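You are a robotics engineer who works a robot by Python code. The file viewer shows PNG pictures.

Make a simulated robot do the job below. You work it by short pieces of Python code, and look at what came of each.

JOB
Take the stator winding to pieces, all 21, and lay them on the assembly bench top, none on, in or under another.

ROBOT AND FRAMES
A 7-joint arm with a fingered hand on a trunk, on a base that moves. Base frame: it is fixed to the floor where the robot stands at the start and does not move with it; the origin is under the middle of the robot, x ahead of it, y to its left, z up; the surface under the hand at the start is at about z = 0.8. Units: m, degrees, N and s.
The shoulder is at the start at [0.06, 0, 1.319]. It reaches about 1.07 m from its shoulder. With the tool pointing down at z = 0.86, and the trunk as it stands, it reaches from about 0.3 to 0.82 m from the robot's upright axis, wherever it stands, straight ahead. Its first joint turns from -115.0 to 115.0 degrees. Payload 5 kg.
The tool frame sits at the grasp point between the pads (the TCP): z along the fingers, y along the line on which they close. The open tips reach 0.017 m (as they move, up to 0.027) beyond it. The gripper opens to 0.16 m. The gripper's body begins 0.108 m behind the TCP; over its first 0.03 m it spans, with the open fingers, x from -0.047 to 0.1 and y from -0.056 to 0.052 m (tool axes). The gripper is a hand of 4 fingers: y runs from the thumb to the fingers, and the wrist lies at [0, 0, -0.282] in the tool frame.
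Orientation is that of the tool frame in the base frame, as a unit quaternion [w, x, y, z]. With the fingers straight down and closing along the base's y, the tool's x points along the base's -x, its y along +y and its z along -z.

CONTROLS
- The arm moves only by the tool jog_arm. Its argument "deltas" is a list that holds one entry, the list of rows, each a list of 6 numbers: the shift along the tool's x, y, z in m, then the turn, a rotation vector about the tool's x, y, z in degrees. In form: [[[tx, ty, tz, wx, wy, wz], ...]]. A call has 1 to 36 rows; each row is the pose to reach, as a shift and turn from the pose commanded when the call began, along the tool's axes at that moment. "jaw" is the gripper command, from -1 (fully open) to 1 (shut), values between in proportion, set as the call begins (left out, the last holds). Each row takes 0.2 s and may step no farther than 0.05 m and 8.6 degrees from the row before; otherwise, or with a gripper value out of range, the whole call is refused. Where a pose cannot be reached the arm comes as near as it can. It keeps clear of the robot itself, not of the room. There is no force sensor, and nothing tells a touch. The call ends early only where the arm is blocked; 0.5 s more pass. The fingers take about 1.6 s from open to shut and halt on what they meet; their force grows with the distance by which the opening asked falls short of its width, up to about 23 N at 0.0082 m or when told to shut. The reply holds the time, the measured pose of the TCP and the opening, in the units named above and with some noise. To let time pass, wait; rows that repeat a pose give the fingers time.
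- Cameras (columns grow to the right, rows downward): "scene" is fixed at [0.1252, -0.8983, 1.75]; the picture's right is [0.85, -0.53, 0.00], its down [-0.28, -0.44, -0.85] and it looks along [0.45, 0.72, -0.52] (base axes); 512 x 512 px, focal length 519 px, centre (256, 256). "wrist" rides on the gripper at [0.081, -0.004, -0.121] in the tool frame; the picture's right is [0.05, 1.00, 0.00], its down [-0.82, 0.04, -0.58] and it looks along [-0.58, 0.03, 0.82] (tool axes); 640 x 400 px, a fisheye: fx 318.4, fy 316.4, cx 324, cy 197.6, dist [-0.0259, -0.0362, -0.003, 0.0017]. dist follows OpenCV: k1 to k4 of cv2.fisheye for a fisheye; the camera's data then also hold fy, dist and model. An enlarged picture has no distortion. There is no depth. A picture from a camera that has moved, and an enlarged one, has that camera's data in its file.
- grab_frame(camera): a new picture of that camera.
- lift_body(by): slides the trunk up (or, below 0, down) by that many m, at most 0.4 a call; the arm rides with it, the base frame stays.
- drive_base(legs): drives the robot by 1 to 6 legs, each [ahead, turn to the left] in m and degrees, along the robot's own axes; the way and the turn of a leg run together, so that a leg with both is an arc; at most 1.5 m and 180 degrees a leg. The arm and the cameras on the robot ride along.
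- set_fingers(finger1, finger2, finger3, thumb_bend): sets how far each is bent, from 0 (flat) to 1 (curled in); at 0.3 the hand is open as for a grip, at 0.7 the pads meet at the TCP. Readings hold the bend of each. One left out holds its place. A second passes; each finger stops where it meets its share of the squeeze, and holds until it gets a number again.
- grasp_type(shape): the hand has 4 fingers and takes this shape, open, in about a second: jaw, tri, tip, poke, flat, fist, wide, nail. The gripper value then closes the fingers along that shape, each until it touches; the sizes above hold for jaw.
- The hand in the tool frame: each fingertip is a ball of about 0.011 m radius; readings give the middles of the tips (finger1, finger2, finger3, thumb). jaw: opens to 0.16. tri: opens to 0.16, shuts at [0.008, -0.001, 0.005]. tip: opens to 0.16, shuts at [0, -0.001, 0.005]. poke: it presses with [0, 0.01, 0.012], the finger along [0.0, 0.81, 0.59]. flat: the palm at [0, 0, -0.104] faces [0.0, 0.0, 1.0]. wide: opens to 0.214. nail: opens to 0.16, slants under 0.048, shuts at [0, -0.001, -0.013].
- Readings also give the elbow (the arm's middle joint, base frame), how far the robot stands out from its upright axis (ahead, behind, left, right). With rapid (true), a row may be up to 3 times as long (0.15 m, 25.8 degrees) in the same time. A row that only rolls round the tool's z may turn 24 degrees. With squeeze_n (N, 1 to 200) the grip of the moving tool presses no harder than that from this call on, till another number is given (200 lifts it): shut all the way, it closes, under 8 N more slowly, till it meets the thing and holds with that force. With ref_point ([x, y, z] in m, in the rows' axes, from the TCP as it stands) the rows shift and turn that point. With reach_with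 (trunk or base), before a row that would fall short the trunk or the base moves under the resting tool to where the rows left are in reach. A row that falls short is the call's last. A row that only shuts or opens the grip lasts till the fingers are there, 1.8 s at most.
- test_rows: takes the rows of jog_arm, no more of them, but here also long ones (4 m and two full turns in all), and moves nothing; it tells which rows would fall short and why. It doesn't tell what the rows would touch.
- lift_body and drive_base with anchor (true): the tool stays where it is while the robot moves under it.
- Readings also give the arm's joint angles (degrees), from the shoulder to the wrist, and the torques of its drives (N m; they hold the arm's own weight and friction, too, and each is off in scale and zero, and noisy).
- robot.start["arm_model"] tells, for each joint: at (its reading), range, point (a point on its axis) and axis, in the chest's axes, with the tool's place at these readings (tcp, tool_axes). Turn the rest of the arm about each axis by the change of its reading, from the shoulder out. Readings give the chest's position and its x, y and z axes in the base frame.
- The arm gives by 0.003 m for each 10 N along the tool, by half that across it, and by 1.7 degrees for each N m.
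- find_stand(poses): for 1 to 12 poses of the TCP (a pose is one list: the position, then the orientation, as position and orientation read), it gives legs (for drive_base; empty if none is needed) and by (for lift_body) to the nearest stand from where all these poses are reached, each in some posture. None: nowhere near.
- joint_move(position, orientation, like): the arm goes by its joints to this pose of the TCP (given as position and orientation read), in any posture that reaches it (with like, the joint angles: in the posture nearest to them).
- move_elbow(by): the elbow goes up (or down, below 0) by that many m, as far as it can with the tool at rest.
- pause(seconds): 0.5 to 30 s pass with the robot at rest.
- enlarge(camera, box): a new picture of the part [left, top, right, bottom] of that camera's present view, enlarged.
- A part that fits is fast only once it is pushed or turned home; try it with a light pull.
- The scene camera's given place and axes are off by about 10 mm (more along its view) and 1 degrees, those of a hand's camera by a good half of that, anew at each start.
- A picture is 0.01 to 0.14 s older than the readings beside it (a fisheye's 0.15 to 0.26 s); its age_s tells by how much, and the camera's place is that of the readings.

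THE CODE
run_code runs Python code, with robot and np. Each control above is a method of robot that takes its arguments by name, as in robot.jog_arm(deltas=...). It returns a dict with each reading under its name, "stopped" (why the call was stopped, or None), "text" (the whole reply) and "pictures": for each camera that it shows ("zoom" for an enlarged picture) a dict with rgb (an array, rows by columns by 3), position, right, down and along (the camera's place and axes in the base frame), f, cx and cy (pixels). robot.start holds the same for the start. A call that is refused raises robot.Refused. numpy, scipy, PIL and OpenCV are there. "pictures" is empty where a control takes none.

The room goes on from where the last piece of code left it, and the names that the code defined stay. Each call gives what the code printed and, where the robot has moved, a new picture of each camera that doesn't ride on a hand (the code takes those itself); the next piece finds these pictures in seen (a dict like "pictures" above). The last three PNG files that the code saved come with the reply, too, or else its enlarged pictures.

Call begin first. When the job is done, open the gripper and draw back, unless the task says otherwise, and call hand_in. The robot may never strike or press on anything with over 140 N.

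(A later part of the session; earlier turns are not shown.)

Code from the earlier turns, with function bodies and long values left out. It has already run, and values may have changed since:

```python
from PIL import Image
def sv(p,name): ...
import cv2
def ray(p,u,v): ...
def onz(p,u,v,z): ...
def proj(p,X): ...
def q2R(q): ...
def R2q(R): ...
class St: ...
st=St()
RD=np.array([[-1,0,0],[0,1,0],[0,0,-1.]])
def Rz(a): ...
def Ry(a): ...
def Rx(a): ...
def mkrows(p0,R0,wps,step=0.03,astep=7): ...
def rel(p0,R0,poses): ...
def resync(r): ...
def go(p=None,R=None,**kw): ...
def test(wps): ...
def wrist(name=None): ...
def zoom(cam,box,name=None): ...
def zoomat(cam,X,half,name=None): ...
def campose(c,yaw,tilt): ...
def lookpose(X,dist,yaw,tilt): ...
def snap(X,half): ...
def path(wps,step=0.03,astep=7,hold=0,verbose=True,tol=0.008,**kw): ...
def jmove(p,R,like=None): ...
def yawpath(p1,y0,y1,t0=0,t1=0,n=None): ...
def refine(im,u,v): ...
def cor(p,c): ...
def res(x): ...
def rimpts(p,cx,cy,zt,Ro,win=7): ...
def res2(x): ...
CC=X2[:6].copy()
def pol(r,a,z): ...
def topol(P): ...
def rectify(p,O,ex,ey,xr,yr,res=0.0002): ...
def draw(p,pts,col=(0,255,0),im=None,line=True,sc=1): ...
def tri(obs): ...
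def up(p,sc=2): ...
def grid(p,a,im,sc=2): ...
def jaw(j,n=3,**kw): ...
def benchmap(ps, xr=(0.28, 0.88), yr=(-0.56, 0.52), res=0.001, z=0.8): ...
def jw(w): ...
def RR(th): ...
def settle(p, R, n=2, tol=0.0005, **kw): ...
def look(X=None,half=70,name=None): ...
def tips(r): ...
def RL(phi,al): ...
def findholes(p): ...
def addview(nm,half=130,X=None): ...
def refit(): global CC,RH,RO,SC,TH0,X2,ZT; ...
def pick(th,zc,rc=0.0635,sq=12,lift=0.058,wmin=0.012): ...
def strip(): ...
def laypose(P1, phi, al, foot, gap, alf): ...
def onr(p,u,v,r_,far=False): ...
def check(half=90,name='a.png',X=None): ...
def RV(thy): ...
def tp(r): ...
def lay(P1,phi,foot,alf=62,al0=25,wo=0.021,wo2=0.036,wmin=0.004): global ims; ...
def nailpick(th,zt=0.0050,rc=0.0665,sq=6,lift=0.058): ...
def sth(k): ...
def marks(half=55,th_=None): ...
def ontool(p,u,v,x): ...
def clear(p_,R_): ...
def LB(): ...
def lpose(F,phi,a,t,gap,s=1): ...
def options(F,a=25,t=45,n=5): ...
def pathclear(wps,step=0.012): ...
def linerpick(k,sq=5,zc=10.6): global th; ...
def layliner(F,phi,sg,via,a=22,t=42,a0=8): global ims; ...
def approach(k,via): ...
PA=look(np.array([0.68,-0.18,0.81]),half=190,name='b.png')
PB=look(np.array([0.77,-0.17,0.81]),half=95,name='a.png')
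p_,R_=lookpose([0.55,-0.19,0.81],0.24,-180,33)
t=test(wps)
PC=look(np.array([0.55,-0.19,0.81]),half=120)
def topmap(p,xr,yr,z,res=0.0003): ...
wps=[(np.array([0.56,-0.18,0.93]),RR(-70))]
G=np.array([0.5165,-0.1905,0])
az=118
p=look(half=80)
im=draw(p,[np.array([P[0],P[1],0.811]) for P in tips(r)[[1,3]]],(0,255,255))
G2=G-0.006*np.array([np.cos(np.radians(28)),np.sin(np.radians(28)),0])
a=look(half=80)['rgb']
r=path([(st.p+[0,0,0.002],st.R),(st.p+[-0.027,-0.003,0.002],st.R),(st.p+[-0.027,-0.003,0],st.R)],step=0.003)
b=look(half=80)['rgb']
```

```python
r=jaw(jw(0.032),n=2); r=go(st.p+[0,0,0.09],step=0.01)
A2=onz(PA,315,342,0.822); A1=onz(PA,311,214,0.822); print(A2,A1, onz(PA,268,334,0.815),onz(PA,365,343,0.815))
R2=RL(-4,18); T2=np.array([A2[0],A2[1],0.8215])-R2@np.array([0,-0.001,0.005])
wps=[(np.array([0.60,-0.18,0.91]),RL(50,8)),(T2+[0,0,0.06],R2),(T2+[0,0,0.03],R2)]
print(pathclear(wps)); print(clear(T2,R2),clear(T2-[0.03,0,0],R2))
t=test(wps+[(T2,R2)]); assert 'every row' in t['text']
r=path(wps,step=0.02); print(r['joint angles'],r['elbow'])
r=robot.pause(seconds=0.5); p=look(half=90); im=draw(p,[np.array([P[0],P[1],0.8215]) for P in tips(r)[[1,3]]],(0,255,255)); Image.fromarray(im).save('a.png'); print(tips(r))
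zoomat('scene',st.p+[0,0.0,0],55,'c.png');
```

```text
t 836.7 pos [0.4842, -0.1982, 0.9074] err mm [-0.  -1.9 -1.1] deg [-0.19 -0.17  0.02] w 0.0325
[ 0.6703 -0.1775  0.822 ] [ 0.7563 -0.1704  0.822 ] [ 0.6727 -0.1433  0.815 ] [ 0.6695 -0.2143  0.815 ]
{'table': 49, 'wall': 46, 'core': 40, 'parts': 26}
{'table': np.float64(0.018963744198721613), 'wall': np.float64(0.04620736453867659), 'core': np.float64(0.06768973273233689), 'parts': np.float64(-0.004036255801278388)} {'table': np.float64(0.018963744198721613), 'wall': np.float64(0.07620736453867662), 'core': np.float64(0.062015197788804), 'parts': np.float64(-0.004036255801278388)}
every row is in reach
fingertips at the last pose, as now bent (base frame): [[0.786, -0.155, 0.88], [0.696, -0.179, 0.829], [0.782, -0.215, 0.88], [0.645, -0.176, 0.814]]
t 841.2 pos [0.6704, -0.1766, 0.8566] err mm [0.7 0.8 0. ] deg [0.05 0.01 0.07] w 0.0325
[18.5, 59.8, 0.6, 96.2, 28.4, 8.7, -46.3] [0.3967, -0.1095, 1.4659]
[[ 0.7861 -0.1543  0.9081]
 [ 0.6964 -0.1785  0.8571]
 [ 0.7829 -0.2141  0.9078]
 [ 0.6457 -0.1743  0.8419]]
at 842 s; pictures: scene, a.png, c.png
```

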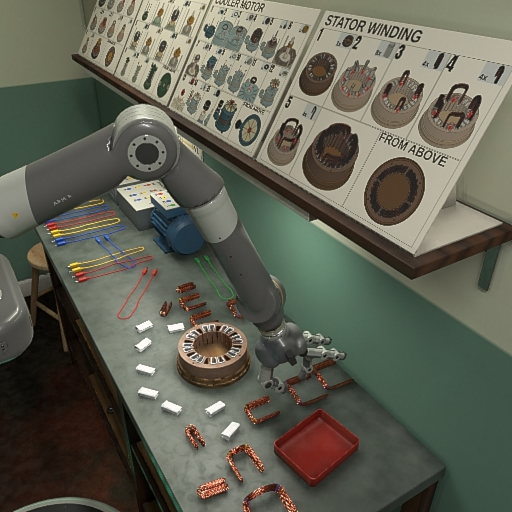

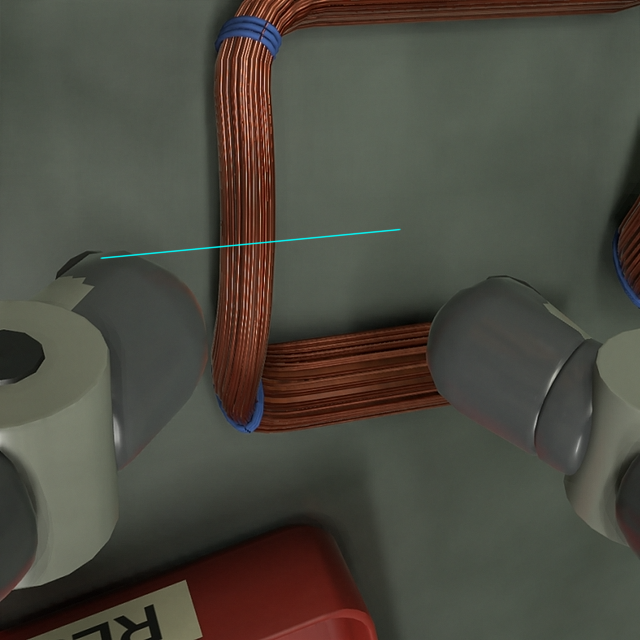

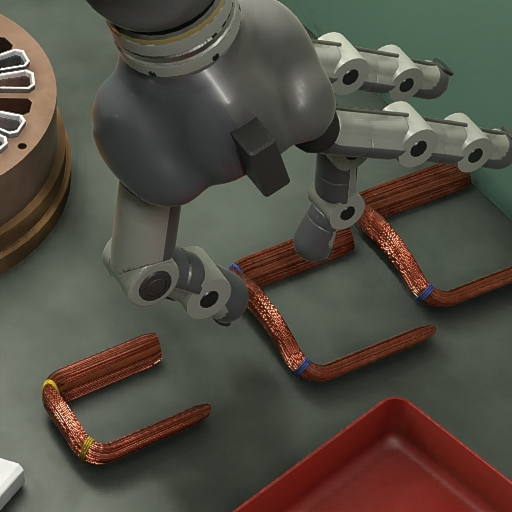

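```python
r=go(T2+[0,0,0.003],step=0.005); print(tips(r))
r=jaw(jw(0.003),n=8,squeeze_n=5); r=robot.pause(seconds=0.5); print(r['width'],tips(r)); a=look(half=100)['rgb']
r=go(st.p+[-0.028,0,0],step=0.003); robot.pause(seconds=0.5); b=look(half=100)['rgb']
r=jaw(jw(0.024),n=2); r=go(st.p+[0,0,0.06],step=0.01)
Image.fromarray(np.hstack([a,b])).save('a.png'); zoomat('scene',[0.71,-0.18,0.82],55,'c.png');
```

```text
t 843.2 pos [0.6711, -0.1778, 0.8307] err mm [ 1.4 -0.4  1.1] deg [0.05 0.01 0.07] w 0.0325
[[ 0.7866 -0.1559  0.8839]
 [ 0.6967 -0.18    0.8332]
 [ 0.7833 -0.2156  0.8835]
 [ 0.6459 -0.1757  0.8181]]
0.0047 [[ 0.7682 -0.1543  0.8604]
 [ 0.6817 -0.1781  0.8287]
 [ 0.7641 -0.2145  0.8602]
 [ 0.6564 -0.177   0.8224]]
t 849.2 pos [0.6408, -0.1775, 0.8294] err mm [-0.9 -0.1 -0.2] deg [ 0.04 -0.15  0.07] w 0.0042
t 853.1 pos [0.6422, -0.1774, 0.8905] err mm [0.5 0.  0.9] deg [-0.06 -0.07  0.22] w 0.0238
at 853 s; pictures: scene, a.png, c.png
```

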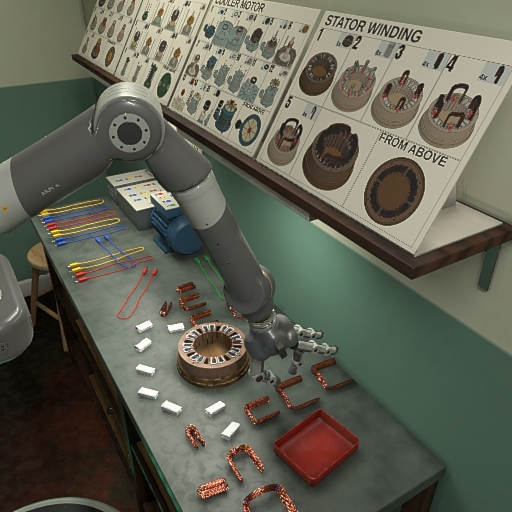

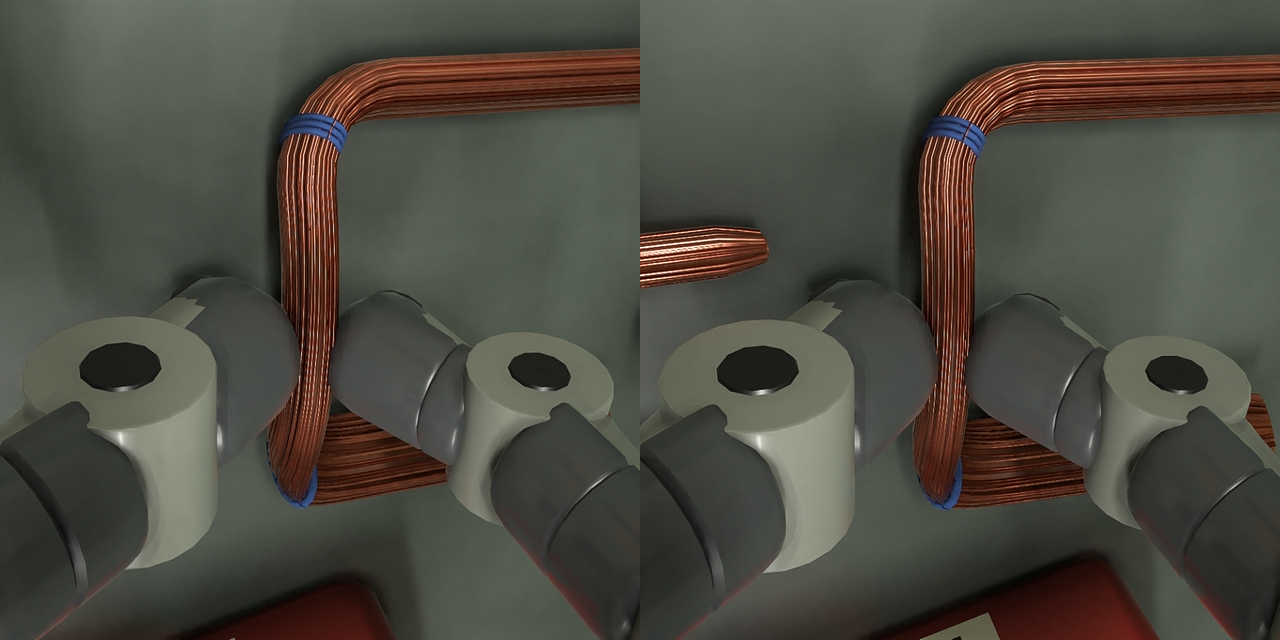

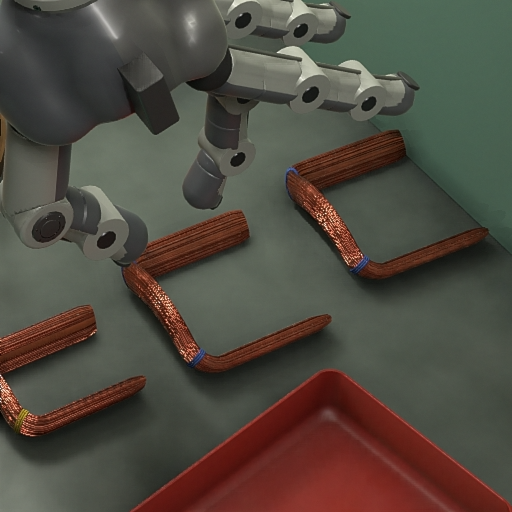

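```python
r=jaw(0.95,n=3,squeeze_n=5); print(r['width'],r['fingertips'])
R1=Rz(-4)@Ry(-20)@RD; T1=np.array([0.780,-0.1722,0.8215])-R1@np.array([0,-0.001,0.005])
wps=[(np.array([0.68,-0.175,0.90]),Rz(-45)@Rx(8)@Ry(-12)@RD),(np.array([0.72,-0.173,0.89]),R1),(T1+[0,0,0.05],R1),(T1+[0,0,0.025],R1)]
print(pathclear(wps)); print(clear(T1,R1))
t=test(wps+[(T1,R1)]); assert 'every row' in t['text']
r=path(wps,step=0.015,astep=5); print(r['joint angles'],r['elbow'],tips(r))
r=robot.pause(seconds=0.5); p=look(half=110); im=draw(p,[np.array([P[0],P[1],0.8215]) for P in tips(r)[[1,3]]],(0,255,255)); Image.fromarray(im).save('a.png')
zoomat('scene',st.p+[0,0.0,0],55,'c.png');
```

```text
0.0033 [[0.03, 0.1208, -0.0108], [0.0, 0.01, 0.0057], [-0.0298, 0.1212, -0.0116], [-0.0002, -0.0141, 0.0043]]
{'table': 27, 'wall': 19, 'core': 54, 'parts': 20}
{'table': np.float64(0.002058473562587603), 'wall': np.float64(0.018856049846468725), 'core': np.float64(0.09243515538841872), 'parts': np.float64(-0.004525225446639653)}
every row is in reach
fingertips at the last pose, as now bent (base frame): [[0.755, -0.048, 0.827], [0.781, -0.161, 0.821], [0.811, -0.052, 0.848], [0.779, -0.185, 0.822]]
t 860.2 pos [0.7783, -0.1711, 0.8511] err mm [-0.1 -0.  -0.1] deg [-0.23 -0.05  0.  ] w 0.0031
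[20.3, 69.4, 8.7, 74.2, -16.2, 20.0, -99.6] [0.4172, -0.124, 1.4063] [[ 0.7539 -0.0442  0.8548]
 [ 0.7816 -0.1597  0.8447]
 [ 0.8099 -0.0478  0.8749]
 [ 0.7786 -0.1866  0.8476]]
at 861 s; pictures: scene, a.png, c.png
```

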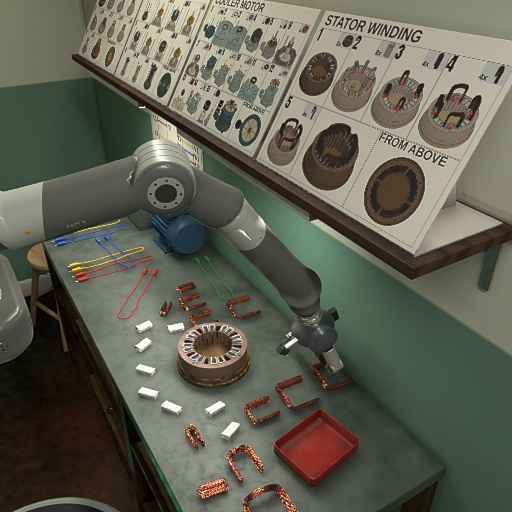

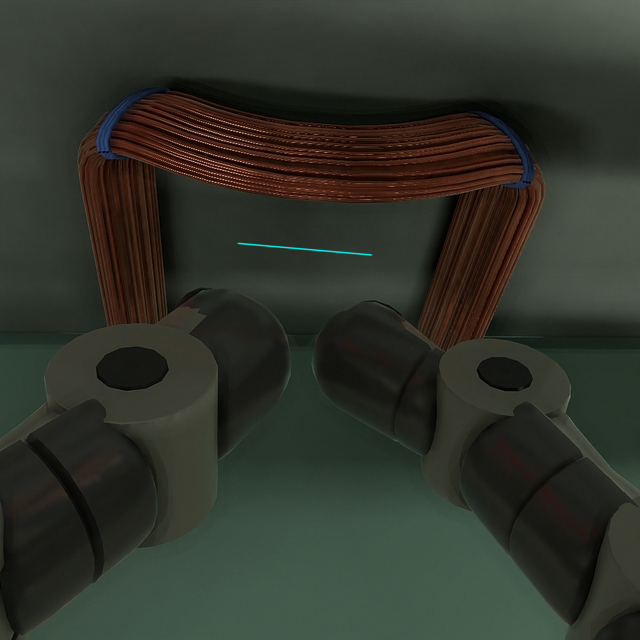

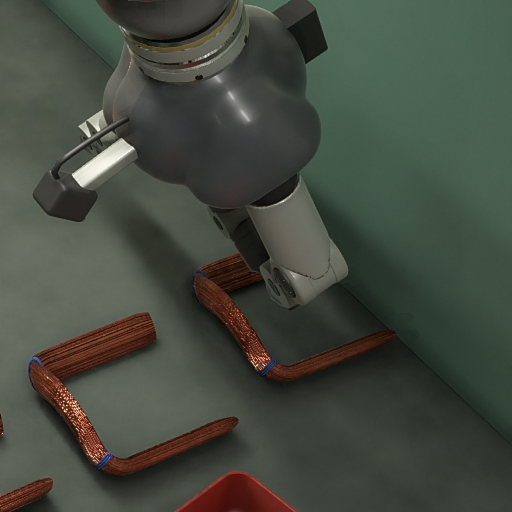

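```python
r=go(T1+[0,0,0.003],step=0.004); print(tips(r))
r=go(st.p+[-0.019,0.001,0],step=0.002); print(tips(r))
r=go(st.p+[0.006,0,0],step=0.003); r=go(st.p+[0,0,0.04],step=0.008)
r=path([(np.array([0.72,-0.173,0.89]),R1),(np.array([0.64,-0.17,0.92]),Rz(-30)@Ry(-8)@RD),(np.array([0.58,-0.17,0.95]),Rz(-90)@RD)],step=0.02)
robot.grasp_type(shape='jaw')
p_,R_=lookpose([0.68,-0.18,0.81],0.27,-180,22)
wps=[(np.array([0.62,-0.17,0.95]),Rz(-135)@Ry(15)@RD),(p_,R_)]
t=test(wps); assert 'every row' in t['text']; path(wps,step=0.025); print(st.last['joint angles'],st.last['elbow'])
robot.pause(seconds=0.5); PA=look(np.array([0.68,-0.18,0.81]),half=190,name='b.png')
```

```text
t 862.1 pos [0.7796, -0.171, 0.8297] err mm [1.2 0.1 0.5] deg [-0.23 -0.05  0.  ] w 0.0031
[[ 0.7552 -0.0441  0.8334]
 [ 0.7829 -0.1596  0.8233]
 [ 0.8112 -0.0477  0.8535]
 [ 0.7799 -0.1865  0.8262]]
t 864.5 pos [0.7592, -0.1706, 0.8276] err mm [-0.2 -0.5 -1.6] deg [-0.23 -0.05  0.  ] w 0.0031
[[ 0.7348 -0.0437  0.8313]
 [ 0.7625 -0.1592  0.8212]
 [ 0.7908 -0.0473  0.8514]
 [ 0.7595 -0.1861  0.8241]]
t 865.2 pos [0.7648, -0.1689, 0.8297] err mm [-0.6  1.2  0.5] deg [-0.23 -0.05  0.  ] w 0.0026
t 866.6 pos [0.7653, -0.1693, 0.8705] err mm [-0.1  0.8  1.3] deg [-0.23 -0.16  0.  ] w 0.0026
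t 870.4 pos [0.5811, -0.1704, 0.9499] err mm [ 1.1 -0.4 -0.1] deg [-0.16 -0.   -0.16] w 0.0027
every row is in reach
fingertips at the last pose, as now bent (base frame): [[0.742, -0.268, 0.937], [0.716, -0.256, 0.921], [0.686, -0.268, 0.914], [0.715, -0.09, 0.924]]
t 874.8 pos [0.7134, -0.1774, 0.9304] err mm [ 1.2 -1.5  0.3] deg [-0.16  0.1   0.2 ] w 0.159
[3.6, 55.2, -19.1, 94.8, 60.4, 25.0, 10.5] [0.3986, -0.0349, 1.4974]
at 875 s; pictures: scene, b.png
```

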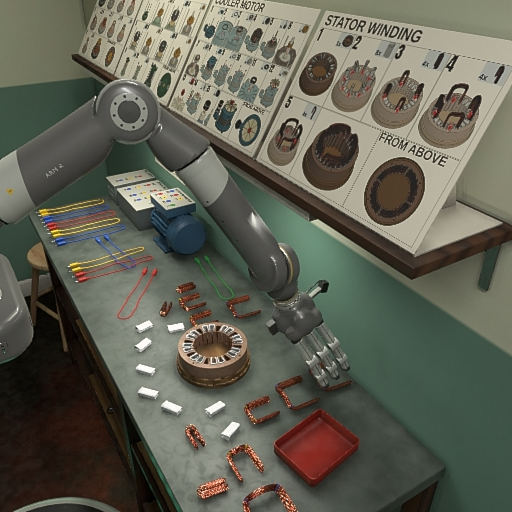

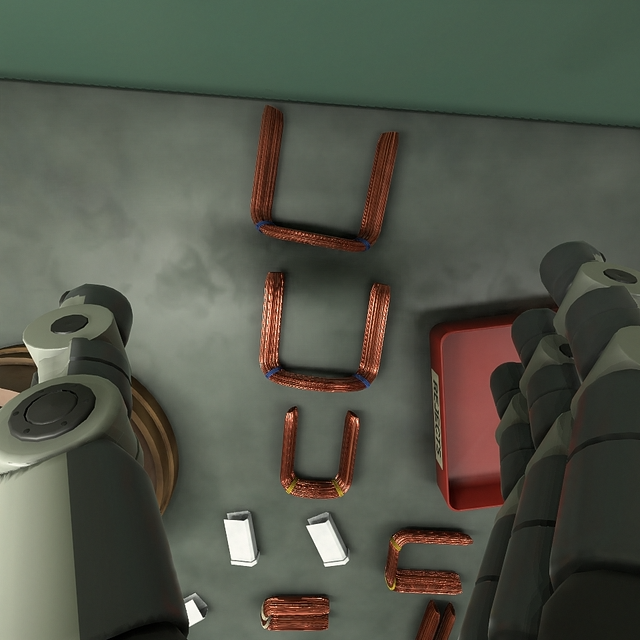

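```python
robot.grasp_type(shape='wide')
wps=[(np.array([0.60,-0.2,0.96]),Rz(-140)@Ry(20)@RD),(np.array([0.52,-0.28,1.03]),Rz(-90)@Ry(25)@RD)]
t=test(wps); assert 'every row' in t['text']; path(wps,step=0.03)
Ms=[]
for y in (-0.28,-0.02,0.24):
    go([0.52,y,1.03],step=0.03); robot.pause(seconds=0.5); Ms.append(cor(wrist(),CC))
def benchmap2(ps,xr=(0.30,0.86),yr=(-0.53,0.47),res=0.0007,z=0.81):
    ims=[rectify(p,np.array([0,0,z]),[0,-1,0],[1,0,0],(-yr[1],-yr[0]),xr,res) for p in ps]
    ys=yr[1]-np.arange(ims[0].shape[1])*res
    d=np.digitize(ys,[-0.1,0.135]); im=ims[0].copy()
    for i in range(3): im[:,d==i]=ims[i][:,d==i]
    return im
Image.fromarray(benchmap2(Ms)).save('a.png')
wps=[(np.array([0.50,0.0,1.08]),Rz(-60)@Ry(5)@RD),(np.array([0.45,-0.3,1.14]),Rz(-30)@RD)]
t=test(wps); assert 'every row' in t['text']; path(wps,step=0.03)
robot.grasp_type(shape='jaw'); r=jaw(-1,n=1); r=robot.pause(seconds=2); print(r['text'])
zoom('scene',[100,230,380,510],'b.png');
```

```text
every row is in reach
fingertips at the last pose, as now bent (base frame): [[0.636, -0.257, 1.052], [0.636, -0.284, 1.038], [0.636, -0.311, 1.026], [0.403, -0.285, 1.042]]
t 879.5 pos [0.5199, -0.2798, 1.0286] err mm [-0.1  0.2 -1.4] deg [-0.17  0.3   0.15] w 0.2132
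t 879.9 pos [0.5201, -0.2798, 1.0285] err mm [ 0.1  0.2 -1.5] deg [-0.17  0.3   0.15] w 0.2132
t 882.6 pos [0.5215, -0.0235, 1.0315] err mm [ 1.5 -3.5  1.5] deg [ 0. -0. -0.] w 0.2132
t 885.3 pos [0.5203, 0.2401, 1.0322] err mm [0.3 0.1 2.2] deg [-0.01 -0.02  0.08] w 0.2132
every row is in reach
fingertips at the last pose, as now bent (base frame): [[0.483, -0.184, 1.151], [0.509, -0.198, 1.152], [0.535, -0.213, 1.151], [0.391, -0.403, 1.156]]
t 890.3 pos [0.4476, -0.3013, 1.1413] err mm [-2.4 -1.3  1.3] deg [ 0.36  0.02 -0.13] w 0.2132
time: 893.5
position: [0.4476, -0.3015, 1.1412]
orientation: [-0.001, 0.26, 0.966, 0.002]
width: 0.1598
shape: jaw
bend: [0.3, 0.3, 0.3, 0.26]
fingertips: [[0.0294, 0.09, 0.0062], [0.0, 0.0909, 0.0061], [-0.0293, 0.0902, 0.0072], [0.0001, -0.0934, 0.0046]]
joint angles: [31.1, 20.5, -8.0, 111.2, -11.2, 56.9, -116.3]
joint torques: [0.09, -29.94, 0.04, -12.86, 0.05, -0.06, -0.06]
elbow: [0.2056, -0.0954, 1.6543]
trunk travel left (down, up): [-0.914, 0.076]
robot x, y, heading: [-0.0015, -0.0011, 0.1]
stands out: [0.535, 0.302, 0.345, 0.402]
chest position: [0.001, 0.0007, 1.3052]
chest axes: [[1.0, 0.0, -0.0001], [0.0, 1.0, 0.0], [0.0001, 0.0, 1.0]]
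at 894 s; pictures: scene, a.png, b.png
```

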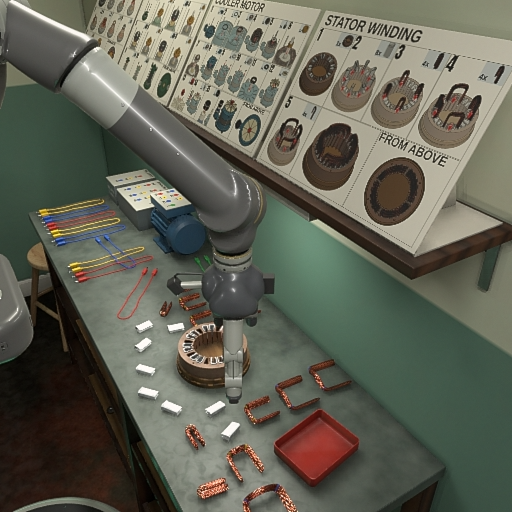

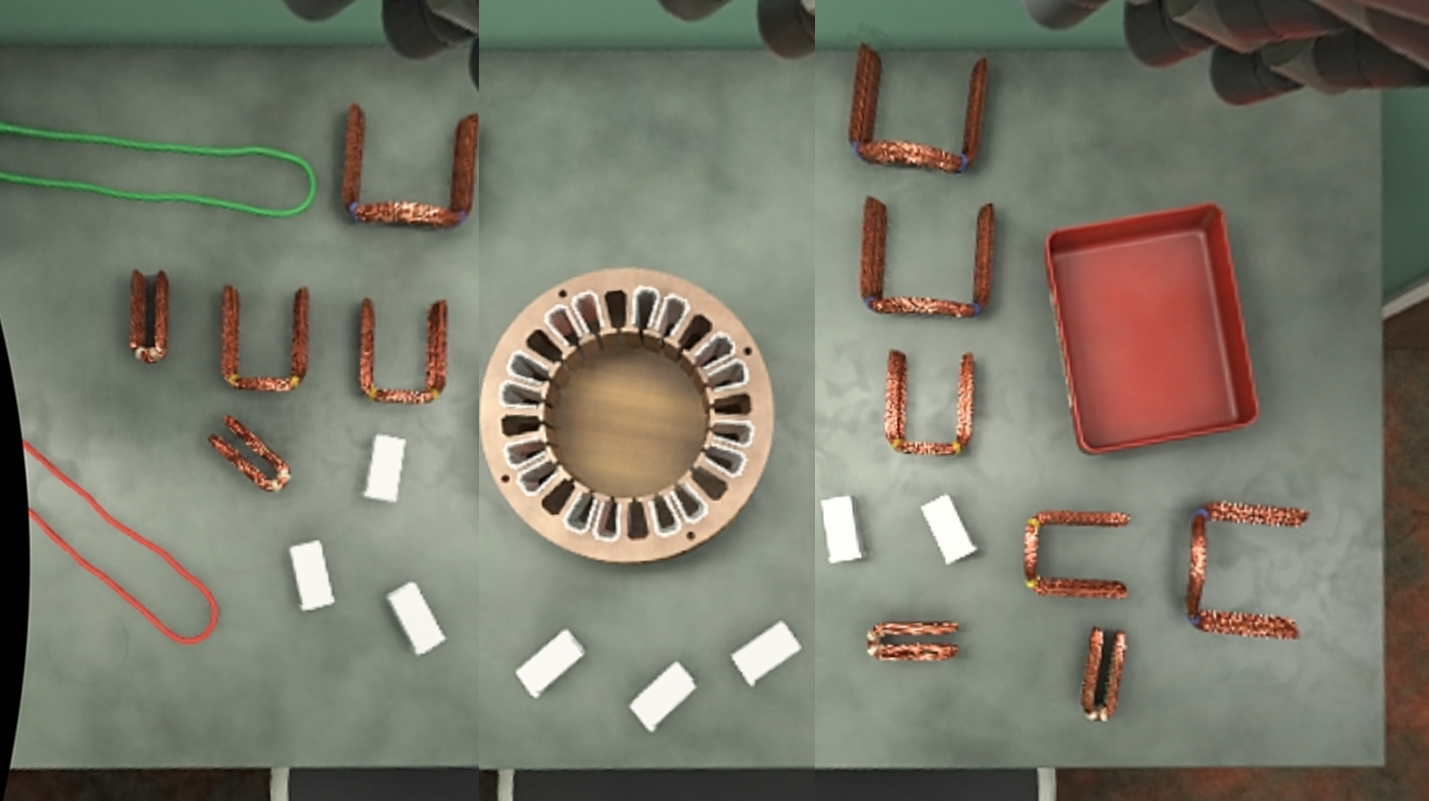

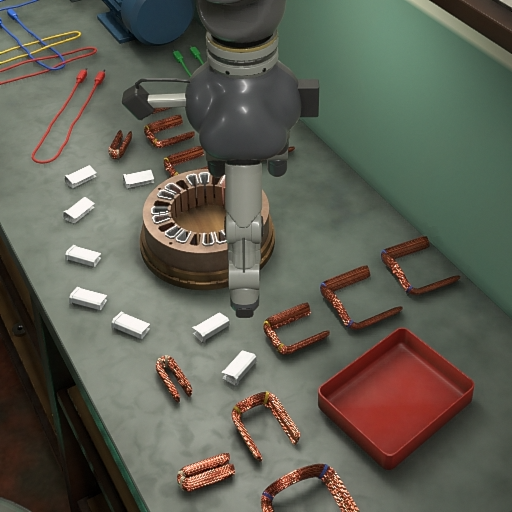

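Request:
hand_in()

```text
Handed in.
```

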